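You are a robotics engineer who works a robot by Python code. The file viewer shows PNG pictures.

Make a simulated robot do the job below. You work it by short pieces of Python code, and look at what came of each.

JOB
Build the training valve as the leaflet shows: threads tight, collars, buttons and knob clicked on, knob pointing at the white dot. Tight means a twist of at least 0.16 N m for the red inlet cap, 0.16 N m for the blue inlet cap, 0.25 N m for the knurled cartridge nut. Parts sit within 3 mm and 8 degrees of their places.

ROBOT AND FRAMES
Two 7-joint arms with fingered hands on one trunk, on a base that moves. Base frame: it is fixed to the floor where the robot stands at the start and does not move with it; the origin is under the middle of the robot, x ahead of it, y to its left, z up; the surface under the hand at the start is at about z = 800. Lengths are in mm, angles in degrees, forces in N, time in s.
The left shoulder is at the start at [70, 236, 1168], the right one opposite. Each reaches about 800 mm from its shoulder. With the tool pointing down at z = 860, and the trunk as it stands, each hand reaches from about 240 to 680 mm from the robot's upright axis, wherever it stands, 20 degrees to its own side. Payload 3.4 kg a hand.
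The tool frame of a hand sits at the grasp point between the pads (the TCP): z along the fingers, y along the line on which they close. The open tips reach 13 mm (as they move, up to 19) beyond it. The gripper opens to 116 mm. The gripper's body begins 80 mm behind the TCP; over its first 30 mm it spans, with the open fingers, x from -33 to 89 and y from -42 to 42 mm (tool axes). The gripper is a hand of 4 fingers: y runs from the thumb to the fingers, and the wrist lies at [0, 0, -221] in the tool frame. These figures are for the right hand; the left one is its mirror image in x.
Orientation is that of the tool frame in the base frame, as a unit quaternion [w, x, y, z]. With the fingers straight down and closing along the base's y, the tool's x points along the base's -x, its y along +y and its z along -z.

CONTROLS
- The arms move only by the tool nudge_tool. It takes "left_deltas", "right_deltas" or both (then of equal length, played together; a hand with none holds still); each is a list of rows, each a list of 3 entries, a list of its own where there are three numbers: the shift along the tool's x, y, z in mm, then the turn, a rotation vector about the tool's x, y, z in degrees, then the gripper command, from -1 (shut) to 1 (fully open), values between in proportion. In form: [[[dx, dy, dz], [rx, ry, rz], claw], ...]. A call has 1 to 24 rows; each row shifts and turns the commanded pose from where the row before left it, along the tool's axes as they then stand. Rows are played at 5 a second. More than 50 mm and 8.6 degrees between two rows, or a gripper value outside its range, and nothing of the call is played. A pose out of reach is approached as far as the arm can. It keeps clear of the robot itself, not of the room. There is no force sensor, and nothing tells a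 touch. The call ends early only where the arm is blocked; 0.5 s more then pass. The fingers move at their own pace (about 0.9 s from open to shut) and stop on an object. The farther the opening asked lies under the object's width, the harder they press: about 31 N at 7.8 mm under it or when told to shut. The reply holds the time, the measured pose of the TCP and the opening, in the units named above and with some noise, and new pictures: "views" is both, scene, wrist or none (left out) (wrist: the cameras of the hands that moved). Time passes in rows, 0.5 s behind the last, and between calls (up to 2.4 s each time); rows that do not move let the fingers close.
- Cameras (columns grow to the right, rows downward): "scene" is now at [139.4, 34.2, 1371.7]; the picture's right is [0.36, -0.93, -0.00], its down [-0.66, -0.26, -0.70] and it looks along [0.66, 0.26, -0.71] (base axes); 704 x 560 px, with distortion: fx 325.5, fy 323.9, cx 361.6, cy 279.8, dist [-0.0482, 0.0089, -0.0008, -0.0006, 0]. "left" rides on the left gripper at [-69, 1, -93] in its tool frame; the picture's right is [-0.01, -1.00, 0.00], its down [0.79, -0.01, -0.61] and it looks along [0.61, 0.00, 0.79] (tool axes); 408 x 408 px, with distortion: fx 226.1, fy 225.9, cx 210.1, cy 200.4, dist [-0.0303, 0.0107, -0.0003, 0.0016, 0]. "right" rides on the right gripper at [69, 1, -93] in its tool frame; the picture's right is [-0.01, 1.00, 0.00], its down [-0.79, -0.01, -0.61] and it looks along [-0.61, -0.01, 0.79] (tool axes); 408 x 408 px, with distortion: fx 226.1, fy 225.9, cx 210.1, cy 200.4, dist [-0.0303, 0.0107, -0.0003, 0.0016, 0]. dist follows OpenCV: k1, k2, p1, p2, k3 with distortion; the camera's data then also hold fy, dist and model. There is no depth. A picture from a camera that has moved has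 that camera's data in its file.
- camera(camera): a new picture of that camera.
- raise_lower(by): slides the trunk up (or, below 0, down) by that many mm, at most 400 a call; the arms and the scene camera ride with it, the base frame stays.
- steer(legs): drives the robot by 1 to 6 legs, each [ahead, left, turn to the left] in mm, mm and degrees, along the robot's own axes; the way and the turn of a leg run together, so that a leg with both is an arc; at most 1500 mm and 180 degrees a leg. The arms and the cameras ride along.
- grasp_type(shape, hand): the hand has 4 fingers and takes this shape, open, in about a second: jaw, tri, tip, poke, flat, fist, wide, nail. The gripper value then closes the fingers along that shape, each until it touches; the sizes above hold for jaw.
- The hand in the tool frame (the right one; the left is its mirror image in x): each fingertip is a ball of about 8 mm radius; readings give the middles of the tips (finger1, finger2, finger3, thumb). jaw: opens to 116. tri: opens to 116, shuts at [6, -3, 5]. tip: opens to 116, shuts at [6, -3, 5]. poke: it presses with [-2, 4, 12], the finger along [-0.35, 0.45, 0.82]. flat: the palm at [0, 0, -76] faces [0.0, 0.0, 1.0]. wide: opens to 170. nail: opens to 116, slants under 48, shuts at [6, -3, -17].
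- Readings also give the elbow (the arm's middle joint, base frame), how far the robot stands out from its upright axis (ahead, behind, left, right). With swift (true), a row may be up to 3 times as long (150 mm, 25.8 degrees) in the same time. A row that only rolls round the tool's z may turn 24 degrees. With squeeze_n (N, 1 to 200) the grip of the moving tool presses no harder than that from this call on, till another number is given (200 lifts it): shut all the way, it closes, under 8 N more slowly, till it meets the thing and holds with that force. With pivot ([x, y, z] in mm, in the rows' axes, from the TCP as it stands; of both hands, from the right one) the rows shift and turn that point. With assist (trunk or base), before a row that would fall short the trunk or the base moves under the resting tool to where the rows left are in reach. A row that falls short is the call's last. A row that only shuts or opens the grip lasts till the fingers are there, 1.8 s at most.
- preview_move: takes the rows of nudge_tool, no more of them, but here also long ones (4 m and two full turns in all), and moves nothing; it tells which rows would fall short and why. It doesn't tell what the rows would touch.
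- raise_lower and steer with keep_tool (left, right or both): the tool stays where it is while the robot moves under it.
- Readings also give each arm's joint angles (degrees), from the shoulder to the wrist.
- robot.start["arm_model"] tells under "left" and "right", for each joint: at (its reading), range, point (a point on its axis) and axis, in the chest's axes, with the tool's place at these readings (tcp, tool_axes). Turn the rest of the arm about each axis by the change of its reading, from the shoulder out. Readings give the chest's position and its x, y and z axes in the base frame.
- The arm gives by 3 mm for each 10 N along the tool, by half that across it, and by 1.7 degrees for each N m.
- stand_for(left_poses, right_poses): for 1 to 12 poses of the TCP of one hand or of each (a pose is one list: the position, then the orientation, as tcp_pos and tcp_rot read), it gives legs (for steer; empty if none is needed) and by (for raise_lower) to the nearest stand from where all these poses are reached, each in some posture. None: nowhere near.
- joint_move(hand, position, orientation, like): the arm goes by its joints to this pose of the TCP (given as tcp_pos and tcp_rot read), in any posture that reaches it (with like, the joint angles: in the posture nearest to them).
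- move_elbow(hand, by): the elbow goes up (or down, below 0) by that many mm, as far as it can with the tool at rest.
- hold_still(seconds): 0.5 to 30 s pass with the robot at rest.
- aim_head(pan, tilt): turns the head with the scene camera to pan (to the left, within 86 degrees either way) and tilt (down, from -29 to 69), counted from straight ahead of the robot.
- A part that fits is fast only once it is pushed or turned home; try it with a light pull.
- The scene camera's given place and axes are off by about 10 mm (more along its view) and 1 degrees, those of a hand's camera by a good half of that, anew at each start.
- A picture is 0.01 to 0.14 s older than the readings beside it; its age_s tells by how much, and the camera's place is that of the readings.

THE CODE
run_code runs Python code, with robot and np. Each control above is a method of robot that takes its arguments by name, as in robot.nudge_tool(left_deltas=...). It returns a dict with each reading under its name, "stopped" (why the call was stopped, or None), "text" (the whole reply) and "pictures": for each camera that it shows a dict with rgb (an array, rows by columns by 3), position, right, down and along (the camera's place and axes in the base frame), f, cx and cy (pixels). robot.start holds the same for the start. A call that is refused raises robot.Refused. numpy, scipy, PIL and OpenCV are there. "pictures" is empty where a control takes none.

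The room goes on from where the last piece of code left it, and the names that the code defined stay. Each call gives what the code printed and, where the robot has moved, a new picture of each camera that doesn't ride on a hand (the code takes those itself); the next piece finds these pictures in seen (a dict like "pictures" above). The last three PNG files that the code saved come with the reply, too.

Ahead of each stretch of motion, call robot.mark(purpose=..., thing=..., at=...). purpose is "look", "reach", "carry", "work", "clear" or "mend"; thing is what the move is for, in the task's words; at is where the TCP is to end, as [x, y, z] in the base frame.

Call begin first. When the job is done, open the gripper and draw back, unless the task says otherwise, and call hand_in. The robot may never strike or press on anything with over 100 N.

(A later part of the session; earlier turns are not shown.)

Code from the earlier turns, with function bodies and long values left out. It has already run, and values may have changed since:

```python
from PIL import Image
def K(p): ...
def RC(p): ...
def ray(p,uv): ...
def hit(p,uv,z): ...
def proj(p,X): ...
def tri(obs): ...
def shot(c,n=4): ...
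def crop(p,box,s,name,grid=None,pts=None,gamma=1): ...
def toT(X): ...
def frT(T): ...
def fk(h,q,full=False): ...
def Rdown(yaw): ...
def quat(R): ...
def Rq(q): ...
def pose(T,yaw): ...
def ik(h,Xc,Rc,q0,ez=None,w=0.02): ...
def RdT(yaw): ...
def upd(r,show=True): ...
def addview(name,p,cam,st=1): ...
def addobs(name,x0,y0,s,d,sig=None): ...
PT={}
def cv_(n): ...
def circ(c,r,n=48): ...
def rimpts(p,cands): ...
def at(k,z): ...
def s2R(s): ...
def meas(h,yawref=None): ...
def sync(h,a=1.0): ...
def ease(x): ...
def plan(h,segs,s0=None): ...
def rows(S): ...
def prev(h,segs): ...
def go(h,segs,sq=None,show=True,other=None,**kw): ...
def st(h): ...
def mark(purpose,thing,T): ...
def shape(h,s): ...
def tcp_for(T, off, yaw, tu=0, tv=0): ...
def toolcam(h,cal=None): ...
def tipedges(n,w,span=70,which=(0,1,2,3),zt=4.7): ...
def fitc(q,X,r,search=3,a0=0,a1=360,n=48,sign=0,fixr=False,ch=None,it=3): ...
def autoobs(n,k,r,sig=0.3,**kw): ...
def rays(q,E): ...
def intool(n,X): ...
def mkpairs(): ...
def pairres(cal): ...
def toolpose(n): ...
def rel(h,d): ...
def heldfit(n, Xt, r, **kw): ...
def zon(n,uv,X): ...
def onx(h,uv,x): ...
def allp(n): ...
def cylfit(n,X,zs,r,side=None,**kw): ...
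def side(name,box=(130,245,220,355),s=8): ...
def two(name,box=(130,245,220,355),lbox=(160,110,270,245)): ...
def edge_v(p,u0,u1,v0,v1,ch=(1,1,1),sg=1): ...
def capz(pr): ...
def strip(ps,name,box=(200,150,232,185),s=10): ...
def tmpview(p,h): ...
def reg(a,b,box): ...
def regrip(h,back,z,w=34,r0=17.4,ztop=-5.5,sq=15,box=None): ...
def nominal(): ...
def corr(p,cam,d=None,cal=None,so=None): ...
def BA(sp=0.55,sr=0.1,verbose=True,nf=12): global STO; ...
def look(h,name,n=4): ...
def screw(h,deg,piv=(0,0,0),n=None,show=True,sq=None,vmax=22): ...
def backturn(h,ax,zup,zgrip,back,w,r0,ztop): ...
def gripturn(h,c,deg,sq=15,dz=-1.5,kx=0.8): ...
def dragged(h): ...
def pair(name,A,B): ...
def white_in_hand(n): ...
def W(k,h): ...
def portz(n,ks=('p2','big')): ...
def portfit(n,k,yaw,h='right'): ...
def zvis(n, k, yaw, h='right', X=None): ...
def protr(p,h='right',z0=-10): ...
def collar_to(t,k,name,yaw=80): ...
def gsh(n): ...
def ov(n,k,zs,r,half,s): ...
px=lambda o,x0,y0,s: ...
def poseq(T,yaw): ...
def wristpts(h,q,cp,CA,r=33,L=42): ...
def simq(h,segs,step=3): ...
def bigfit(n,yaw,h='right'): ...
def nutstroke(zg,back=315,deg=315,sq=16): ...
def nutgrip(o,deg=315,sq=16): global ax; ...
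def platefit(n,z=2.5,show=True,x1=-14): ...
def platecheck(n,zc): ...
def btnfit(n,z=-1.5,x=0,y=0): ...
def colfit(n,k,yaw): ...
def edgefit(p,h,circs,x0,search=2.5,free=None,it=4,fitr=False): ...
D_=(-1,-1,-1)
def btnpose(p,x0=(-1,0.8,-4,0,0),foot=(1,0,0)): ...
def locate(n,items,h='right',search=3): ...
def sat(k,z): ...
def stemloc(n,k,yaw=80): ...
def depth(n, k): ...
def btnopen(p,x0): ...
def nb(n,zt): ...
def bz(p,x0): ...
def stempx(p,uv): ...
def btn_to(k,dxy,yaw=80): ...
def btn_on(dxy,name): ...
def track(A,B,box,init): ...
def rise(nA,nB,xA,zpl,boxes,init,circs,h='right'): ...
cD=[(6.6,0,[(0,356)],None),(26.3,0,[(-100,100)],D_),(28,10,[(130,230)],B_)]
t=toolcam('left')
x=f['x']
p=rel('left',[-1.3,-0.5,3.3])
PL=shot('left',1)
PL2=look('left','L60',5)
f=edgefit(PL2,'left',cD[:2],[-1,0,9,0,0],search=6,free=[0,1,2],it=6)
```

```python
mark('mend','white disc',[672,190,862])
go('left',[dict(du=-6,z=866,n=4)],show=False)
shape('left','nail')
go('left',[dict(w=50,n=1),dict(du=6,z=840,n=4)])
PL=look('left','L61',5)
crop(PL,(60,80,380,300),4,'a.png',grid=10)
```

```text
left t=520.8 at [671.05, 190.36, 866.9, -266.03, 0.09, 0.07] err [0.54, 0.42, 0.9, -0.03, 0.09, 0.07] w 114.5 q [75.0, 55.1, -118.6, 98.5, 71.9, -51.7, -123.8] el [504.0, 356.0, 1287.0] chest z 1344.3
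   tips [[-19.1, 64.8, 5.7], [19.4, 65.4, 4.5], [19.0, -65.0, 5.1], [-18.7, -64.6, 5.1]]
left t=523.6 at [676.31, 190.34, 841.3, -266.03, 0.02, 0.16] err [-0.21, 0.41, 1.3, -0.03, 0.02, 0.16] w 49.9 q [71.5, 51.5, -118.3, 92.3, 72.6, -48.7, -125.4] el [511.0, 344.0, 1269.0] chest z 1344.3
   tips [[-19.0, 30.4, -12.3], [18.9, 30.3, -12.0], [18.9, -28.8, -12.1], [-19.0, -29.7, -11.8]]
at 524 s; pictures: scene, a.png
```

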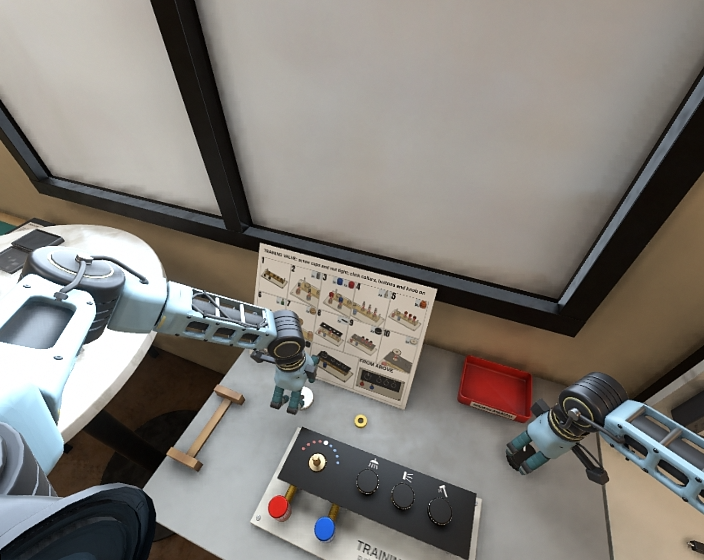

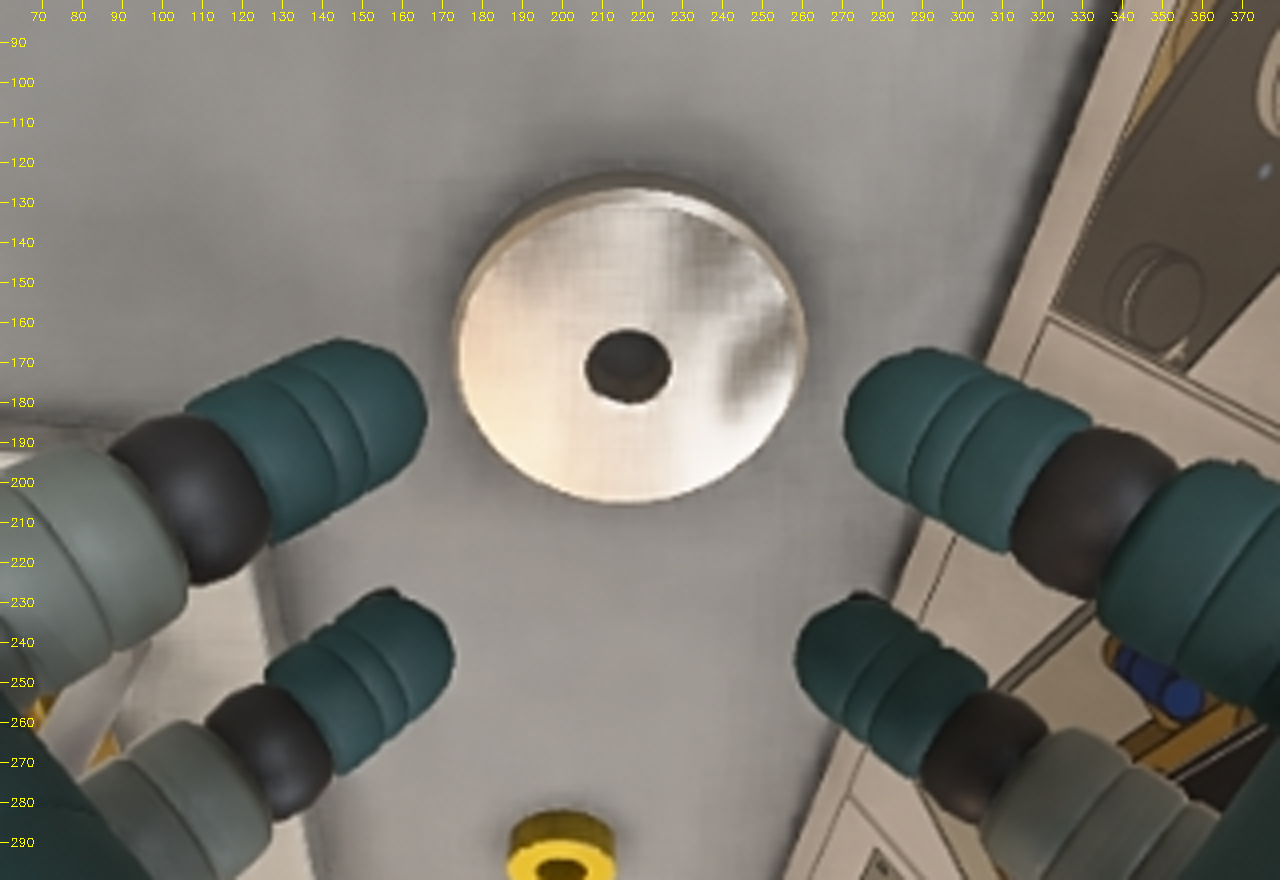

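```python
f=edgefit(PL,'left',cD[:2],[-1.5,-0.7,30,0,0],search=5,free=[0,1,2],it=6);print(np.round(f['x'],2),f['res'])
c=rel('left',f['x'][:3]);print(c)
mark('reach','white disc',[c[0],c[1],806])
go('left',[dict(z=864,n=3),dict(u=c[0],v=c[1],yaw=-185,w=60,n=14,ov=2),dict(z=c[2]-4,n=7,ov=3)])
PL=look('left','L62',5)
f=edgefit(PL,'left',cD[:2],[0,0,-4,0,0],search=5,free=[0,1,2],it=6);print(np.round(f['x'],2),f['res'])
crop(PL,(60,80,380,300),4,'a.png',grid=10,pts=f['M'])
```

```text
[-0.9 -0.9 30.1  0.   0. ] 0.1126490004144948
[677.4 190.9 810. ]
left t=527.8 at [675.61, 192.12, 808.2, -185.14, 0.41, 0.26] err [-1.76, 1.23, 2.25, -0.14, 0.41, 0.26] w 59.6 q [62.4, 48.5, -111.6, 85.0, 70.0, -48.1, -46.7] el [507.0, 334.0, 1242.0] chest z 1344.4
   tips [[-19.6, 37.6, -7.5], [18.9, 37.3, -6.7], [18.5, -38.4, -7.7], [-18.8, -37.7, -7.0]]
[-1.   0.7 -3.6  0.   0. ] 0.10923727637781672
at 528 s; pictures: scene, a.png
```

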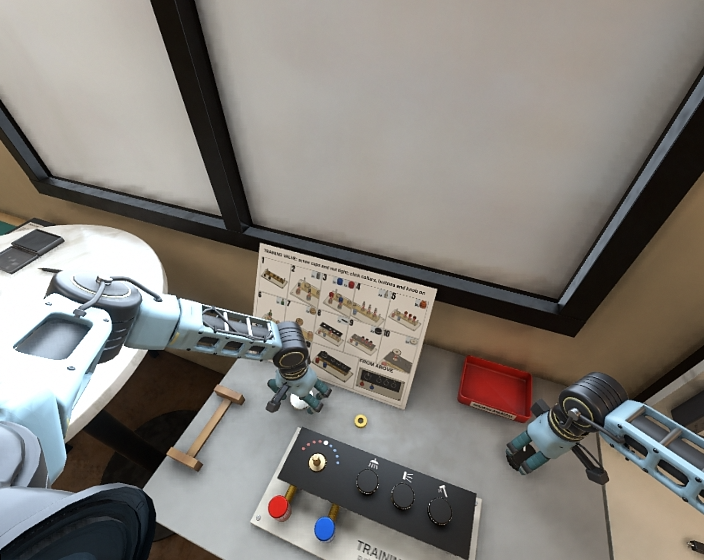

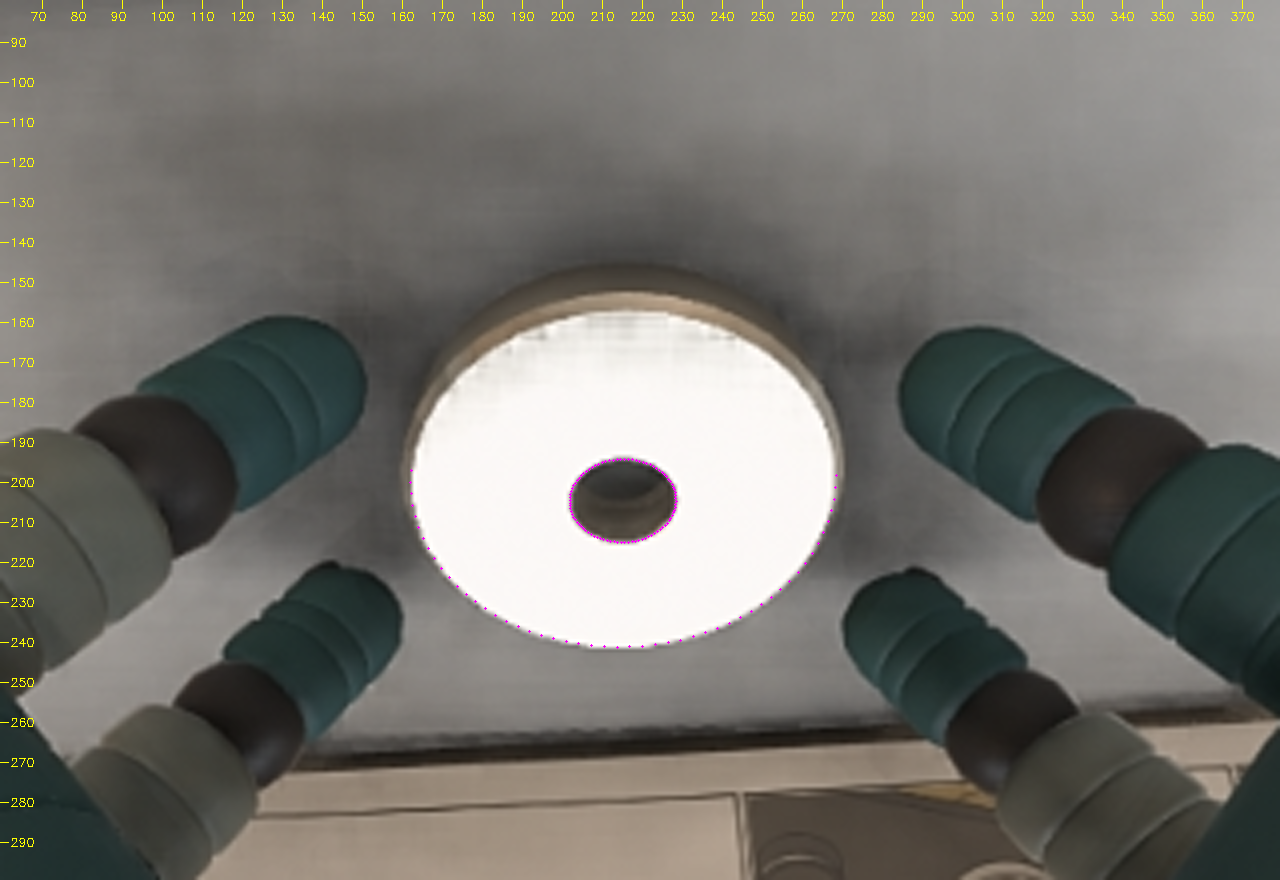

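```python
p=rel('left',[-0.9,0.7,11.3])
go('left',[dict(u=p[0],v=p[1],w=53,n=2),dict(z=p[2],n=5,ov=1),dict(n=1)],sq=8)
PL0=look('left','L63',3)
go('left',[dict(w=0,n=1),dict(n=2)])
PL=look('left','L64',5)
f=edgefit(PL,'left',cD[:1]+[(26.3,0,[(-25,25),(155,205),(80,100),(260,280)],D_)],[0,0,-14,0,0],search=5,it=6);print(np.round(f['x'],2),f['sd'],f['res'])
Image.fromarray(np.hstack([crop(p_,(120,130,320,290),4,None,grid=10,pts=m) for p_,m in ((PL0,None),(PL,f['M']))])).save('a.png')
```

```text
left t=529.9 at [675.73, 190.25, 799.0, -185.14, 0.39, 0.14] err [-0.68, -0.02, 4.35, -0.14, 0.39, 0.14] w 52.5 q [61.1, 47.2, -111.4, 82.9, 70.0, -47.0, -47.1] el [508.0, 332.0, 1236.0] chest z 1344.5
   tips [[-19.1, 32.2, -11.2], [19.1, 32.2, -10.4], [19.9, -32.1, -10.3], [-19.1, -32.8, -10.3]]
left t=531.2 at [676.0, 189.82, 798.7, -185.14, 0.5, 0.12] err [-0.41, -0.45, 4.05, -0.14, 0.5, 0.12] w 42.0 q [61.1, 47.1, -111.5, 82.9, 69.9, -47.0, -47.0] el [510.0, 331.0, 1236.0] chest z 1344.6
   tips [[-18.8, 23.8, -14.6], [19.1, 24.1, -15.7], [19.9, -25.2, -14.8], [-19.0, -25.1, -15.3]]
[ -1.   -0.4 -12.6  -0.2   0.6] [0.1 0.  0.2 0.3 0.2] 0.10727184454170388
at 531 s; pictures: scene, a.png
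```

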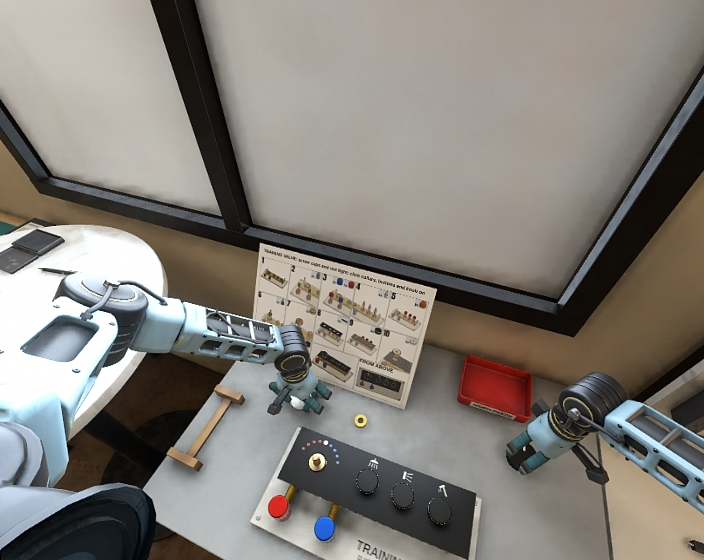

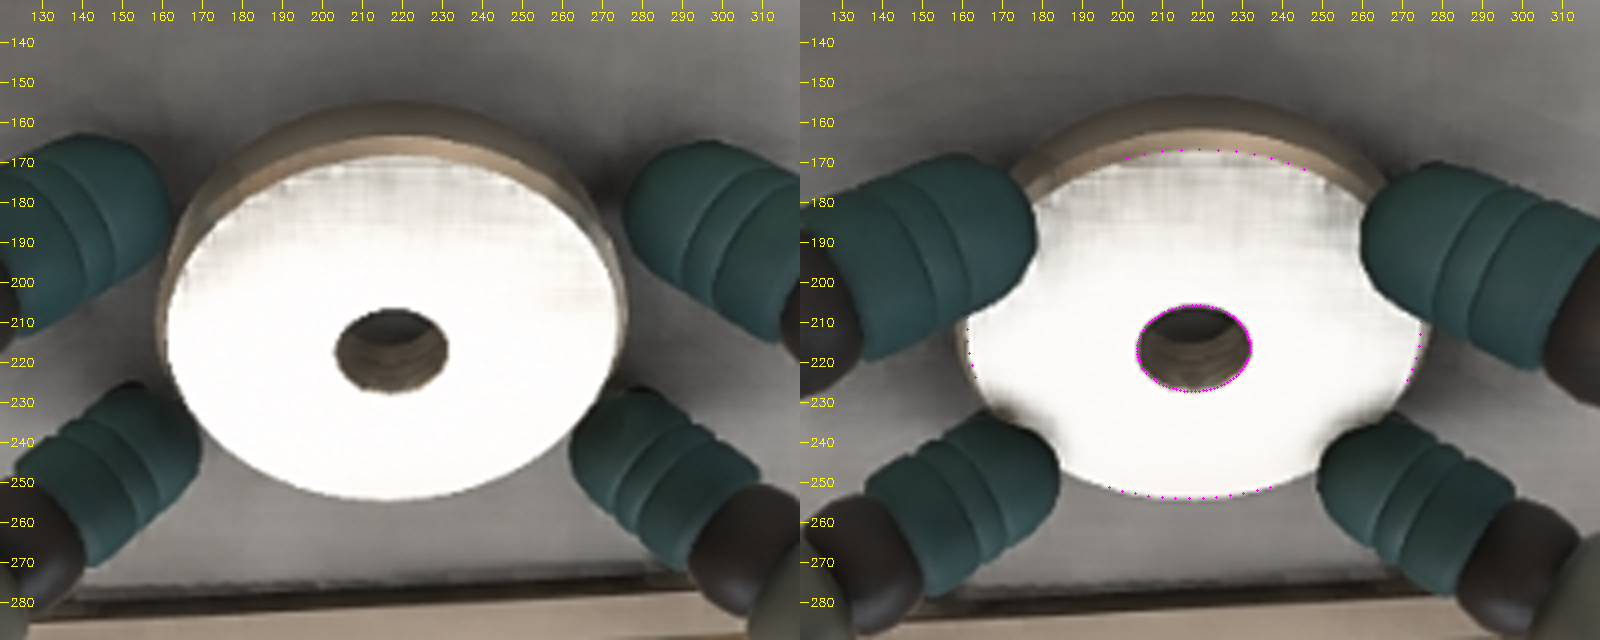

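```python
cH=cD[:1]+[(26.3,0,[(-25,25),(155,205),(80,100),(260,280)],D_)]
mark('carry','white disc',[676,190,812])
go('left',[dict(dz=15,n=3),dict(n=2)])
PL2=look('left','L65',5)
f=edgefit(PL2,'left',cH,f['x'],search=5,it=6);print(np.round(f['x'],2),f['sd'],f['res'])
Image.fromarray(np.hstack([crop(p_,(120,130,320,290),4,None,grid=10,pts=m) for p_,m in ((PL,None),(PL2,f['M']))])).save('a.png')
```

```text
left t=532.9 at [675.23, 190.87, 809.8, -185.14, 0.41, 0.26] err [-1.18, 0.6, 0.15, -0.14, 0.41, 0.26] w 6.8 q [62.4, 48.9, -111.1, 85.8, 69.6, -48.7, -46.4] el [511.0, 337.0, 1244.0] chest z 1344.4
   tips [[-18.7, 10.9, -18.1], [18.5, 11.9, -18.4], [18.5, -11.6, -18.1], [-19.0, -11.0, -16.5]]
[ -5.8   1.1 -16.4  15.7 -12.7] [0.2 0.1 0.2 0.4 0.2] 0.5405194268453407
at 533 s; pictures: scene, a.png
```

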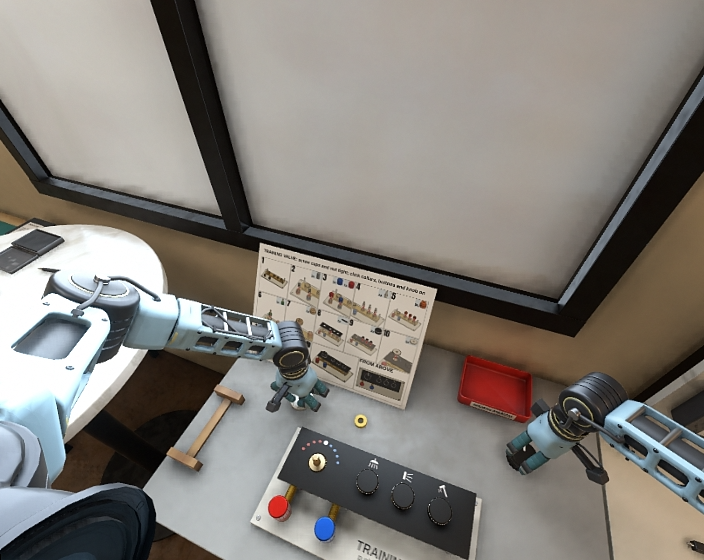

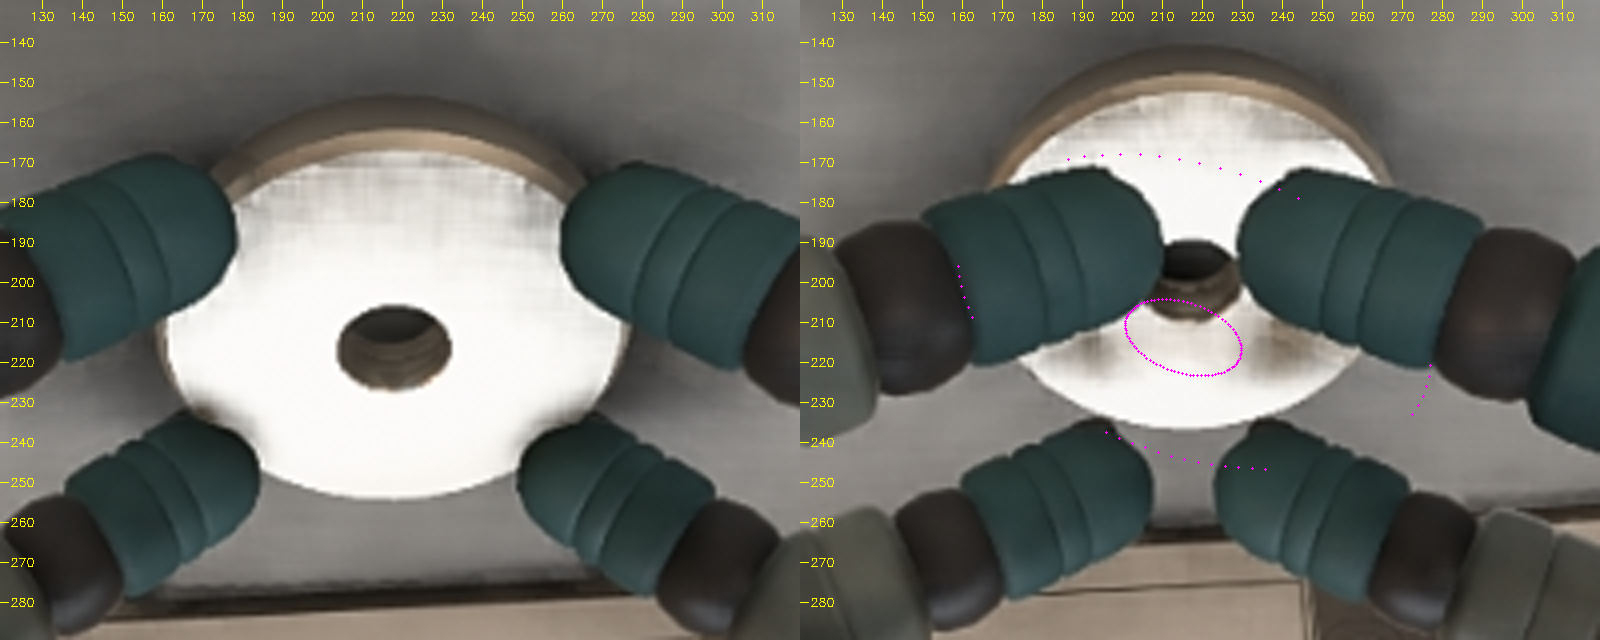

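```python
mark('mend','white disc',[676,190,813])
go('left',[dict(z=829,n=3)],show=False)
shape('left','jaw')
go('left',[dict(w=54,n=1),dict(z=819,n=3)])
PL=look('left','L66',5)
f=edgefit(PL,'left',cD[:2],[-1,0,8.5,0,0],search=6,free=[0,1,2],it=6);print(np.round(f['x'],2),f['res'])
assert np.abs(f['x'][:2]).max()<3.2 and f['res']<.25
p=rel('left',[f['x'][0],f['x'][1],f['x'][2]+10-12.5+3.0])
go('left',[dict(u=p[0],v=p[1],n=1),dict(z=p[2],n=4),dict(n=1)],sq=10)
PL0=look('left','L67',4);f=edgefit(PL0,'left',cD[:2],[0,0,2.5,0,0],search=4,free=[0,1,2],it=6);print(np.round(f['x'],2),f['res'])
crop(PL0,(120,110,320,270),5,'a.png',grid=10,pts=f['M'])
```

```text
left t=535.0 at [674.93, 191.2, 829.7, -185.02, 0.52, 0.23] err [-1.48, 0.93, 0.7, -0.02, 0.52, 0.23] w 114.4 q [64.4, 51.6, -110.6, 90.2, 69.2, -51.1, -45.6] el [505.0, 344.0, 1252.0] chest z 1344.4
   tips [[-19.4, 61.8, 5.3], [18.4, 61.8, 6.3], [19.2, -62.2, 5.4], [-18.7, -65.1, 5.1]]
left t=537.4 at [674.4, 192.05, 821.2, -185.02, 0.52, 0.23] err [-2.01, 1.78, 2.2, -0.02, 0.52, 0.23] w 53.3 q [63.2, 50.5, -110.6, 88.2, 69.3, -50.0, -46.0] el [505.0, 341.0, 1247.0] chest z 1344.4
   tips [[-19.6, 35.1, 4.9], [18.3, 35.3, 5.8], [18.7, -35.4, 4.6], [-19.0, -34.8, 5.0]]
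[-0.8  0.7  9.8  0.   0. ] 0.10141816349676355
left t=538.7 at [674.35, 189.71, 814.3, -185.02, 0.28, 0.17] err [-1.22, 0.05, 5.63, -0.02, 0.28, 0.17] w 53.1 q [62.1, 49.4, -110.4, 86.4, 69.4, -49.0, -46.6] el [509.0, 338.0, 1244.0] chest z 1344.6
   tips [[-19.5, 34.2, 3.7], [18.7, 34.3, 4.0], [18.7, -35.4, 4.6], [-19.0, -34.8, 5.0]]
[-0.3 -0.8  2.   0.   0. ] 0.19553002848206624
at 539 s; pictures: scene, a.png
```

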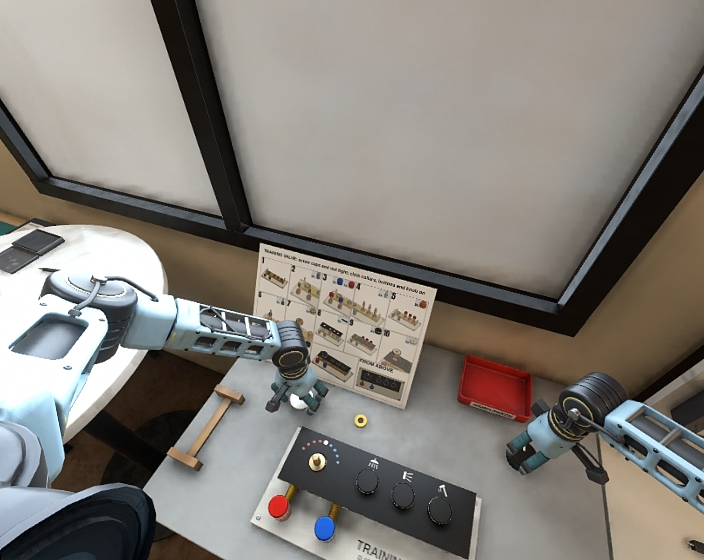

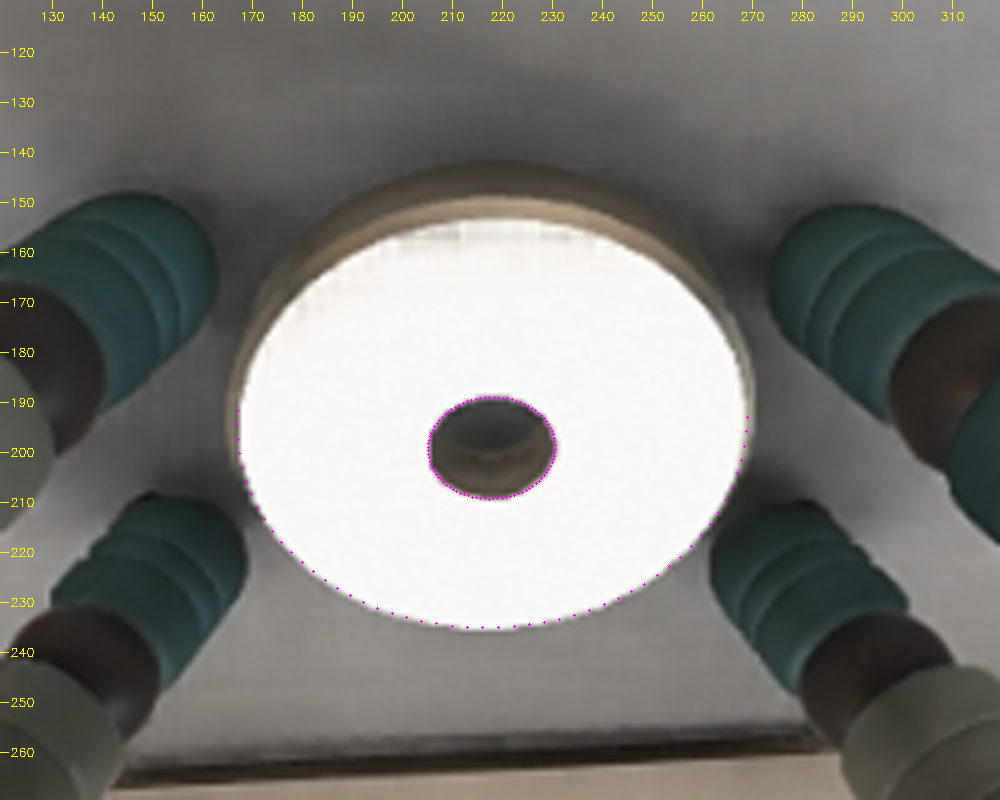

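```python
go('left',[dict(w=0,n=1),dict(n=2)],sq=10)
PL=look('left','L68',4);f=edgefit(PL,'left',cH,[0,-0.5,2,0,0],search=4,it=6);print(np.round(f['x'],2),f['res'])
mark('carry','white disc',[675.5,190,824])
go('left',[dict(dz=14,n=4),dict(n=2)])
PL2=look('left','L69',4);f=edgefit(PL2,'left',cH,f['x'],search=5,free=[0,1,2],it=6);print(np.round(f['x'],2),f['res'])
Image.fromarray(np.hstack([crop(p_,(140,120,300,260),4,None,grid=10,pts=m) for p_,m in ((PL,None),(PL2,f['M']))])).save('a.png')
```

```text
left t=540.0 at [675.59, 189.33, 813.2, -185.02, 0.25, 0.06] err [0.03, -0.33, 4.53, -0.02, 0.25, 0.06] w 38.1 q [62.1, 49.4, -110.4, 86.5, 69.2, -49.0, -46.3] el [509.0, 338.0, 1244.0] chest z 1344.4
   tips [[-18.3, 28.4, 5.3], [19.8, 28.7, 4.4], [19.0, -28.2, 4.9], [-18.9, -25.4, 5.3]]
[ 0.2  0.8  2.8 -0.2  0.1] 0.15217444625535728
left t=541.4 at [675.07, 189.65, 824.4, -185.02, 0.28, 0.17] err [-0.49, -0.02, 1.73, -0.02, 0.28, 0.17] w 37.5 q [63.3, 51.0, -110.1, 89.1, 68.9, -50.5, -45.8] el [502.0, 343.0, 1250.0] chest z 1343.1
   tips [[-19.3, 26.4, 4.7], [18.0, 28.4, 4.0], [18.8, -26.3, 3.8], [-18.7, -23.9, 4.0]]
[ 0.1  1.   2.2 -0.2  0.1] 0.11075798029306907
at 541 s; pictures: scene, a.png
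```

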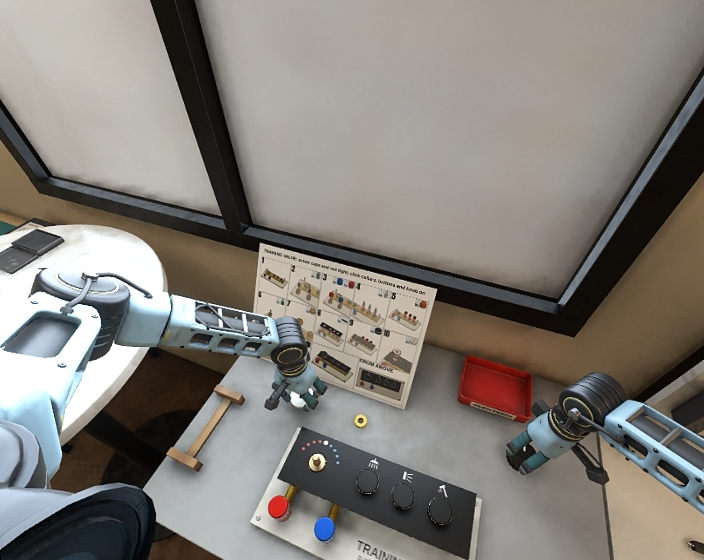

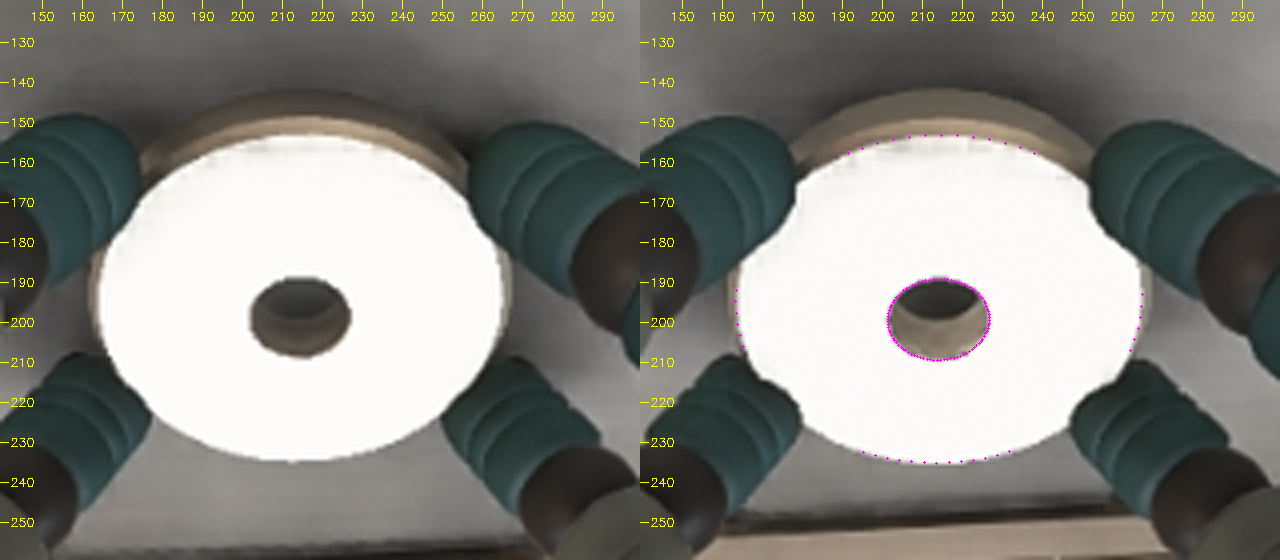

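```python
p=tcp_for([547.1+0.8,80.6-0.5,913],[f['x'][0],f['x'][1],12.2],-185);print(p)
mark('carry','white disc',p)
go('left',[dict(z=p[2]+1,n=10),dict(u=p[0],v=p[1],n=11,ov=3),dict(z=p[2],n=2,ov=2)])
PL=look('left','L70',6);f=edgefit(PL,'left',cH,f['x'],search=5,it=6);print(np.round(f['x'],2),f['res'])
crop(PL,(120,80,320,280),5,'a.png',grid=10,pts=f['M'])
```

```text
[547.9  81.1 925.2]
left t=545.5 at [545.76, 81.61, 926.2, -185.02, 0.25, 0.06] err [-2.17, 0.48, 1.0, -0.02, 0.25, 0.06] w 37.3 q [68.7, 55.4, -112.2, 130.9, 52.8, -70.4, -10.0] el [498.0, 358.0, 1267.0] chest z 1342.8
   tips [[-19.3, 26.4, 4.7], [19.1, 28.0, 4.3], [18.8, -26.3, 3.8], [-18.7, -23.9, 4.0]]
[0.1 0.7 3.  0.1 0.6] 0.10985621186611916
at 545 s; pictures: scene, a.png
```

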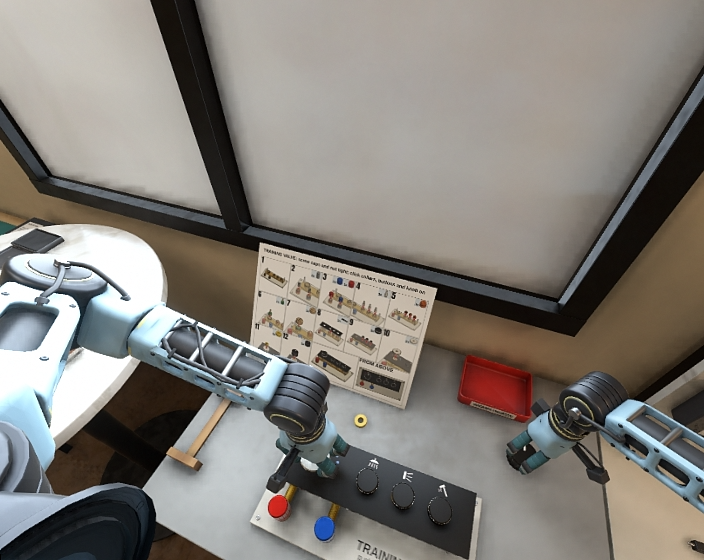

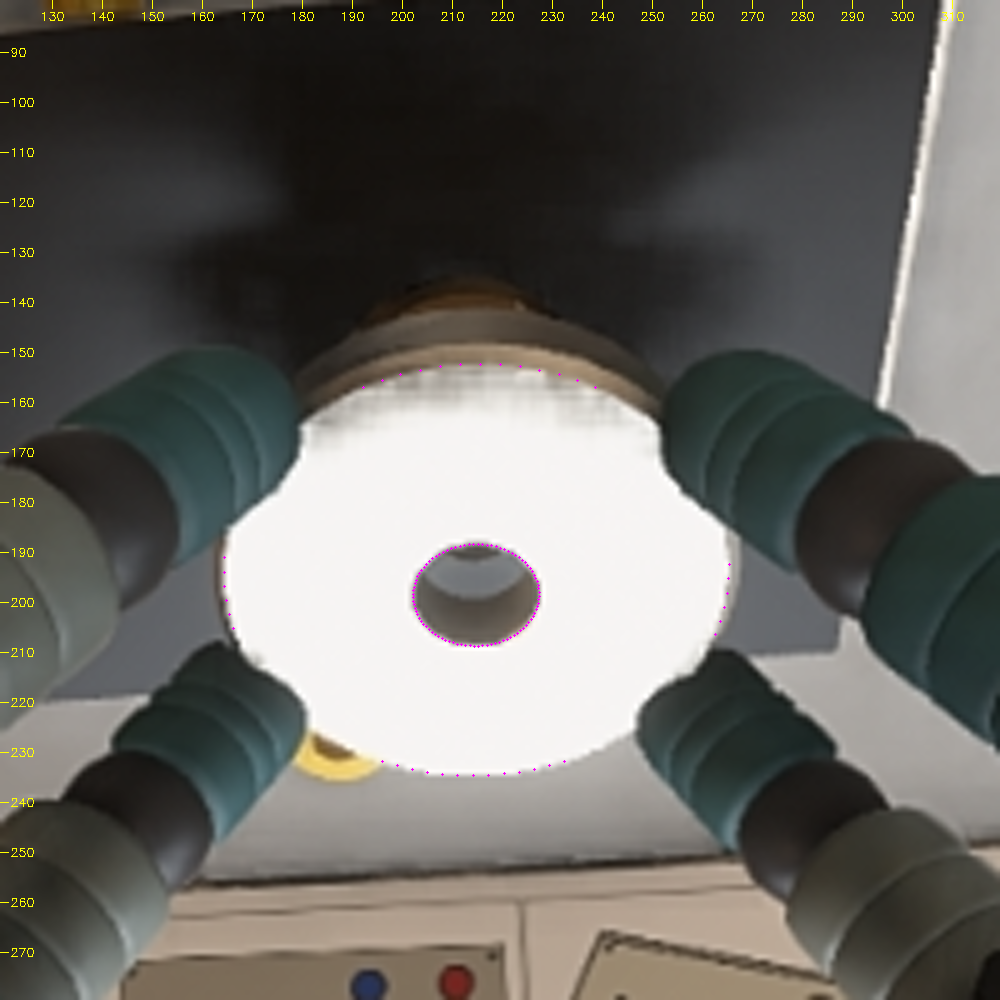

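```python
t=toolcam('left');zz=meas('left')[2]
def onz(uv,z,h='left'):
    t=toolcam(h);D=rays(t,np.array([uv],float))[0];return t['position']+D*(z-t['position'][2])/D[2]
b=heldfit('L70',[1,0,zz-875],16.3,search=2.5,a0=-21-40,a1=-21+40,fixr=True,ch=(-1,0,0.5));print('boss',b['t'],b['res'])
s=heldfit('L70',[1,0.5,zz-908],5.3,search=2,a0=159-30,a1=159+30,fixr=True,sign=1);print('stem',s['t'],s['res'])
print('plate corners',toT(hit(cv_('L70'),np.array([287.5,209.5]),876)),onz((287.5,209.5),zz-876),'model',intool('L70',frT([547.1,80.6,908])))
a=crop(PL,(185,125,245,150),14,None,gamma=.45,pts=b['E']);c=crop(PL,(185,182,245,212),14,None,gamma=.8,pts=s['E'])
Image.fromarray(np.vstack([a,c])).save('a.png')
for n in ('R76','R77a','R77c'):
    o=fitc(n,frT([547.1,80.6,876]),15.2,search=4,a0=260-100,a1=260+100,ch=(-1,-1,0));s2=fitc(n,frT([547.1,80.6,907.5]),5.8,search=4,ch=(-1,0,0));print(n,o['T'],o['r'],s2['T'],s2['r'])
```

```text
boss [ 2.4  0.4 51.2] 0.10480486630144398
stem [ 0.8  0.8 18.2] 0.0664847864909322
plate corners [596.4 139.1 876. ] [ 45.1 -61.1  50.2] model [ 1.5  1.2 18.4]
R76 [547.8  83.4 876. ] 15.981353494001208 [547.8  85.5 907.5] 5.077359897328588
R77a [548.1  82.8 876. ] 15.876414182176067 [547.7  83.7 907.5] 4.074187971550892
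R77c [547.9  81.9 876. ] 15.33660652265226 [547.6  82.4 907.5] 3.474520876389651
at 545 s; pictures: a.png
```

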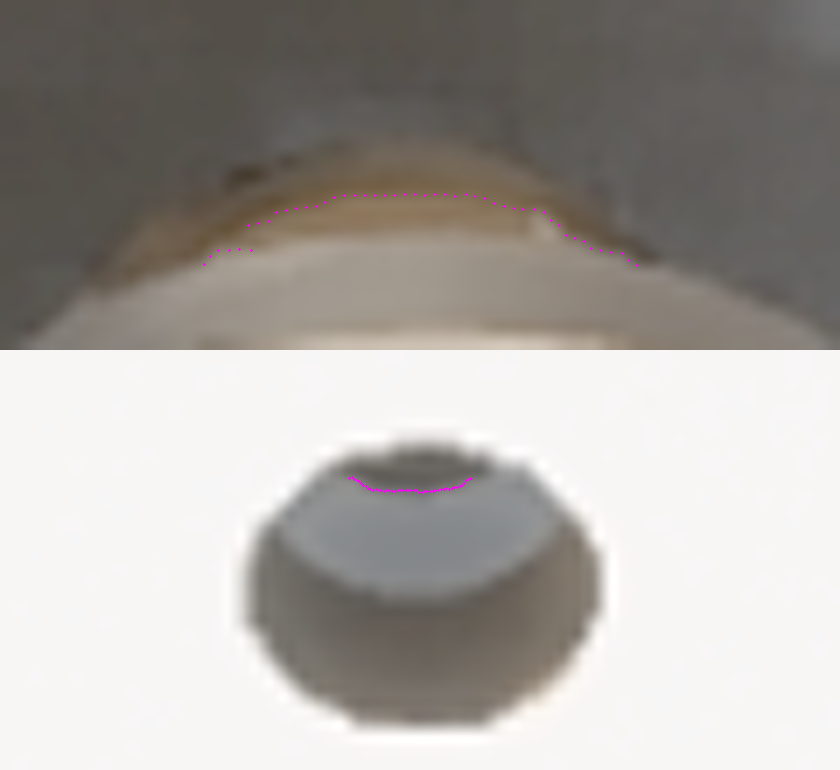

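```python
p=rel('left',[0.9,0,0])
go('left',[dict(u=p[0],v=p[1],n=1),dict(dz=-11,n=4)])
PL=look('left','L71',3);f=edgefit(PL,'left',cH[1:],f['x'],search=4,it=5);print(np.round(f['x'],2),f['res'])
crop(PL,(150,120,290,250),6,'a.png',grid=10)
```

```text
left t=546.8 at [546.84, 82.15, 915.7, -185.02, 0.3, 0.28] err [-2.0, 1.11, 1.5, -0.02, 0.3, 0.28] w 37.1 q [67.4, 54.4, -112.6, 128.9, 51.8, -69.2, -10.2] el [499.0, 354.0, 1263.0] chest z 1342.4
   tips [[-19.3, 26.4, 4.7], [19.1, 28.0, 4.3], [18.8, -26.3, 3.8], [-18.7, -23.9, 4.0]]
[ 0.   0.5  2.9 -0.5  0.6] 0.08711806531679533
at 547 s; pictures: scene, a.png
```

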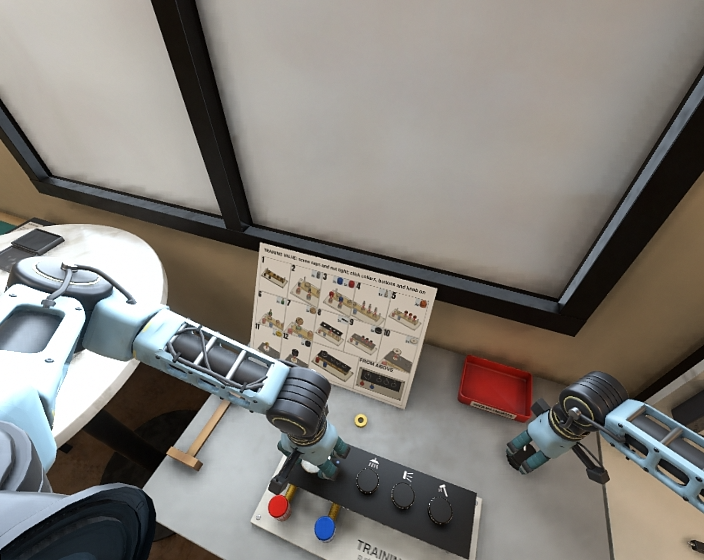

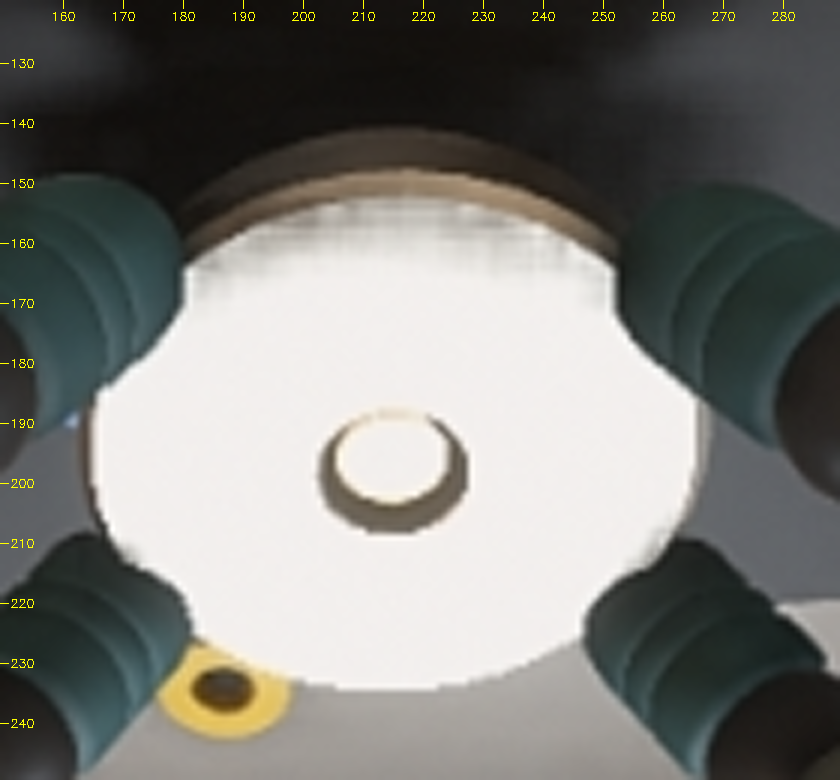

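```python
go('left',[dict(du=-0.4,z=887,n=7),dict(n=1)])
PL0=look('left','L72',3);f=edgefit(PL0,'left',cH[1:],f['x'],search=4,it=5);print(np.round(f['x'],2),f['res'],'disc top',meas('left')[2]-f['x'][2])
assert meas('left')[2]-f['x'][2]<888.5
rg=toT(PT['ring']);p=tcp_for([rg[0],rg[1],842],[-19,0,0],-185);print(rg,p)
mark('clear','white disc',[547,81,930])
go('left',[dict(w=50,n=1),dict(z=932,n=5)],show=False)
PL1=look('left','L73',4)
mark('reach','yellow ring',p)
go('left',[dict(u=p[0]-1,v=p[1],w=42,n=9),dict(z=p[2],n=8,ov=3)])
PL=look('left','L74',6)
Image.fromarray(np.hstack([crop(p_,(140,100,300,290),4,None,grid=10) for p_ in (PL0,PL1)])).save('a.png');crop(PL,(130,80,300,240),6,'b.png',grid=10)
```

```text
left t=549.1 at [547.29, 81.12, 891.4, -185.02, 0.28, 0.17] err [-1.14, 0.07, 4.4, -0.02, 0.28, 0.17] w 37.5 q [65.4, 52.0, -114.6, 124.5, 49.4, -65.9, -9.7] el [502.0, 348.0, 1253.0] chest z 1344.4
   tips [[-19.3, 26.4, 4.7], [19.1, 28.0, 4.3], [18.8, -26.3, 3.8], [-19.1, -25.1, 4.2]]
[-0.1  0.4  1.9 -0.4 -0.1] 0.09576618358450047 disc top 889.4769701740195
Traceback (most recent call last):
  File "code208", line 3, in <module>
    assert meas('left')[2]-f['x'][2]<888.5
           ^^^^^^^^^^^^^^^^^^^^^^^^^^^^^^^
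AssertionError
at 549 s; pictures: scene
```

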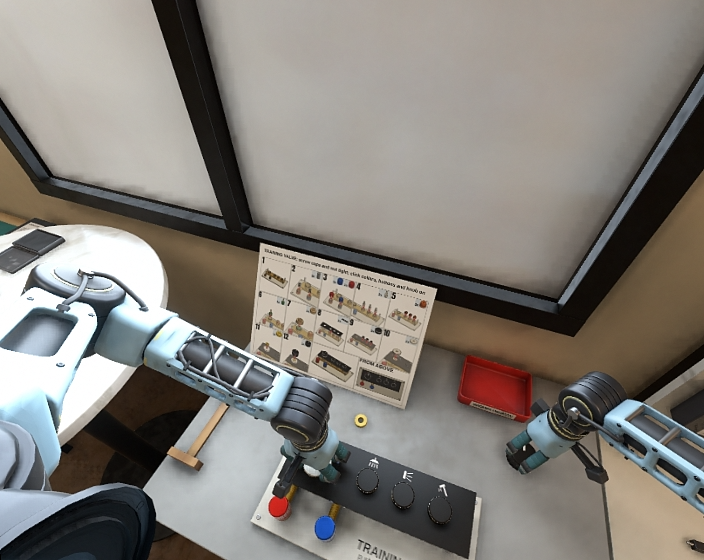

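```python
rg=toT(PT['ring']);p=tcp_for([rg[0],rg[1],842],[-19,0,0],-185);print(rg,p)
mark('clear','white disc',[547,81,930])
go('left',[dict(z=889.5,n=1),dict(w=50,n=1),dict(z=932,n=5)],show=False)
PL1=look('left','L73',4)
mark('reach','yellow ring',p)
go('left',[dict(u=p[0]+0.5,v=p[1],w=42,n=9),dict(z=p[2],n=8,ov=3)])
PL=look('left','L74',6)
Image.fromarray(np.hstack([crop(p_,(140,100,300,290),4,None,grid=10) for p_ in (PL0,PL1)])).save('a.png');crop(PL,(130,80,300,240),6,'b.png',grid=10)
```

```text
[674.5  41.6 809.3] [693.4  39.9 842. ]
left t=554.7 at [692.28, 40.01, 843.8, -185.02, 0.28, 0.17] err [-1.65, 0.1, 1.8, -0.02, 0.28, 0.17] w 42.4 q [64.5, 30.2, -107.1, 85.3, 67.3, -60.2, -30.1] el [559.0, 260.0, 1227.0] chest z 1344.3
   tips [[-19.5, 29.2, 4.2], [18.7, 28.4, 5.2], [18.9, -28.4, 4.9], [-17.9, -28.7, 3.8]]
at 555 s; pictures: scene, a.png, b.png
```

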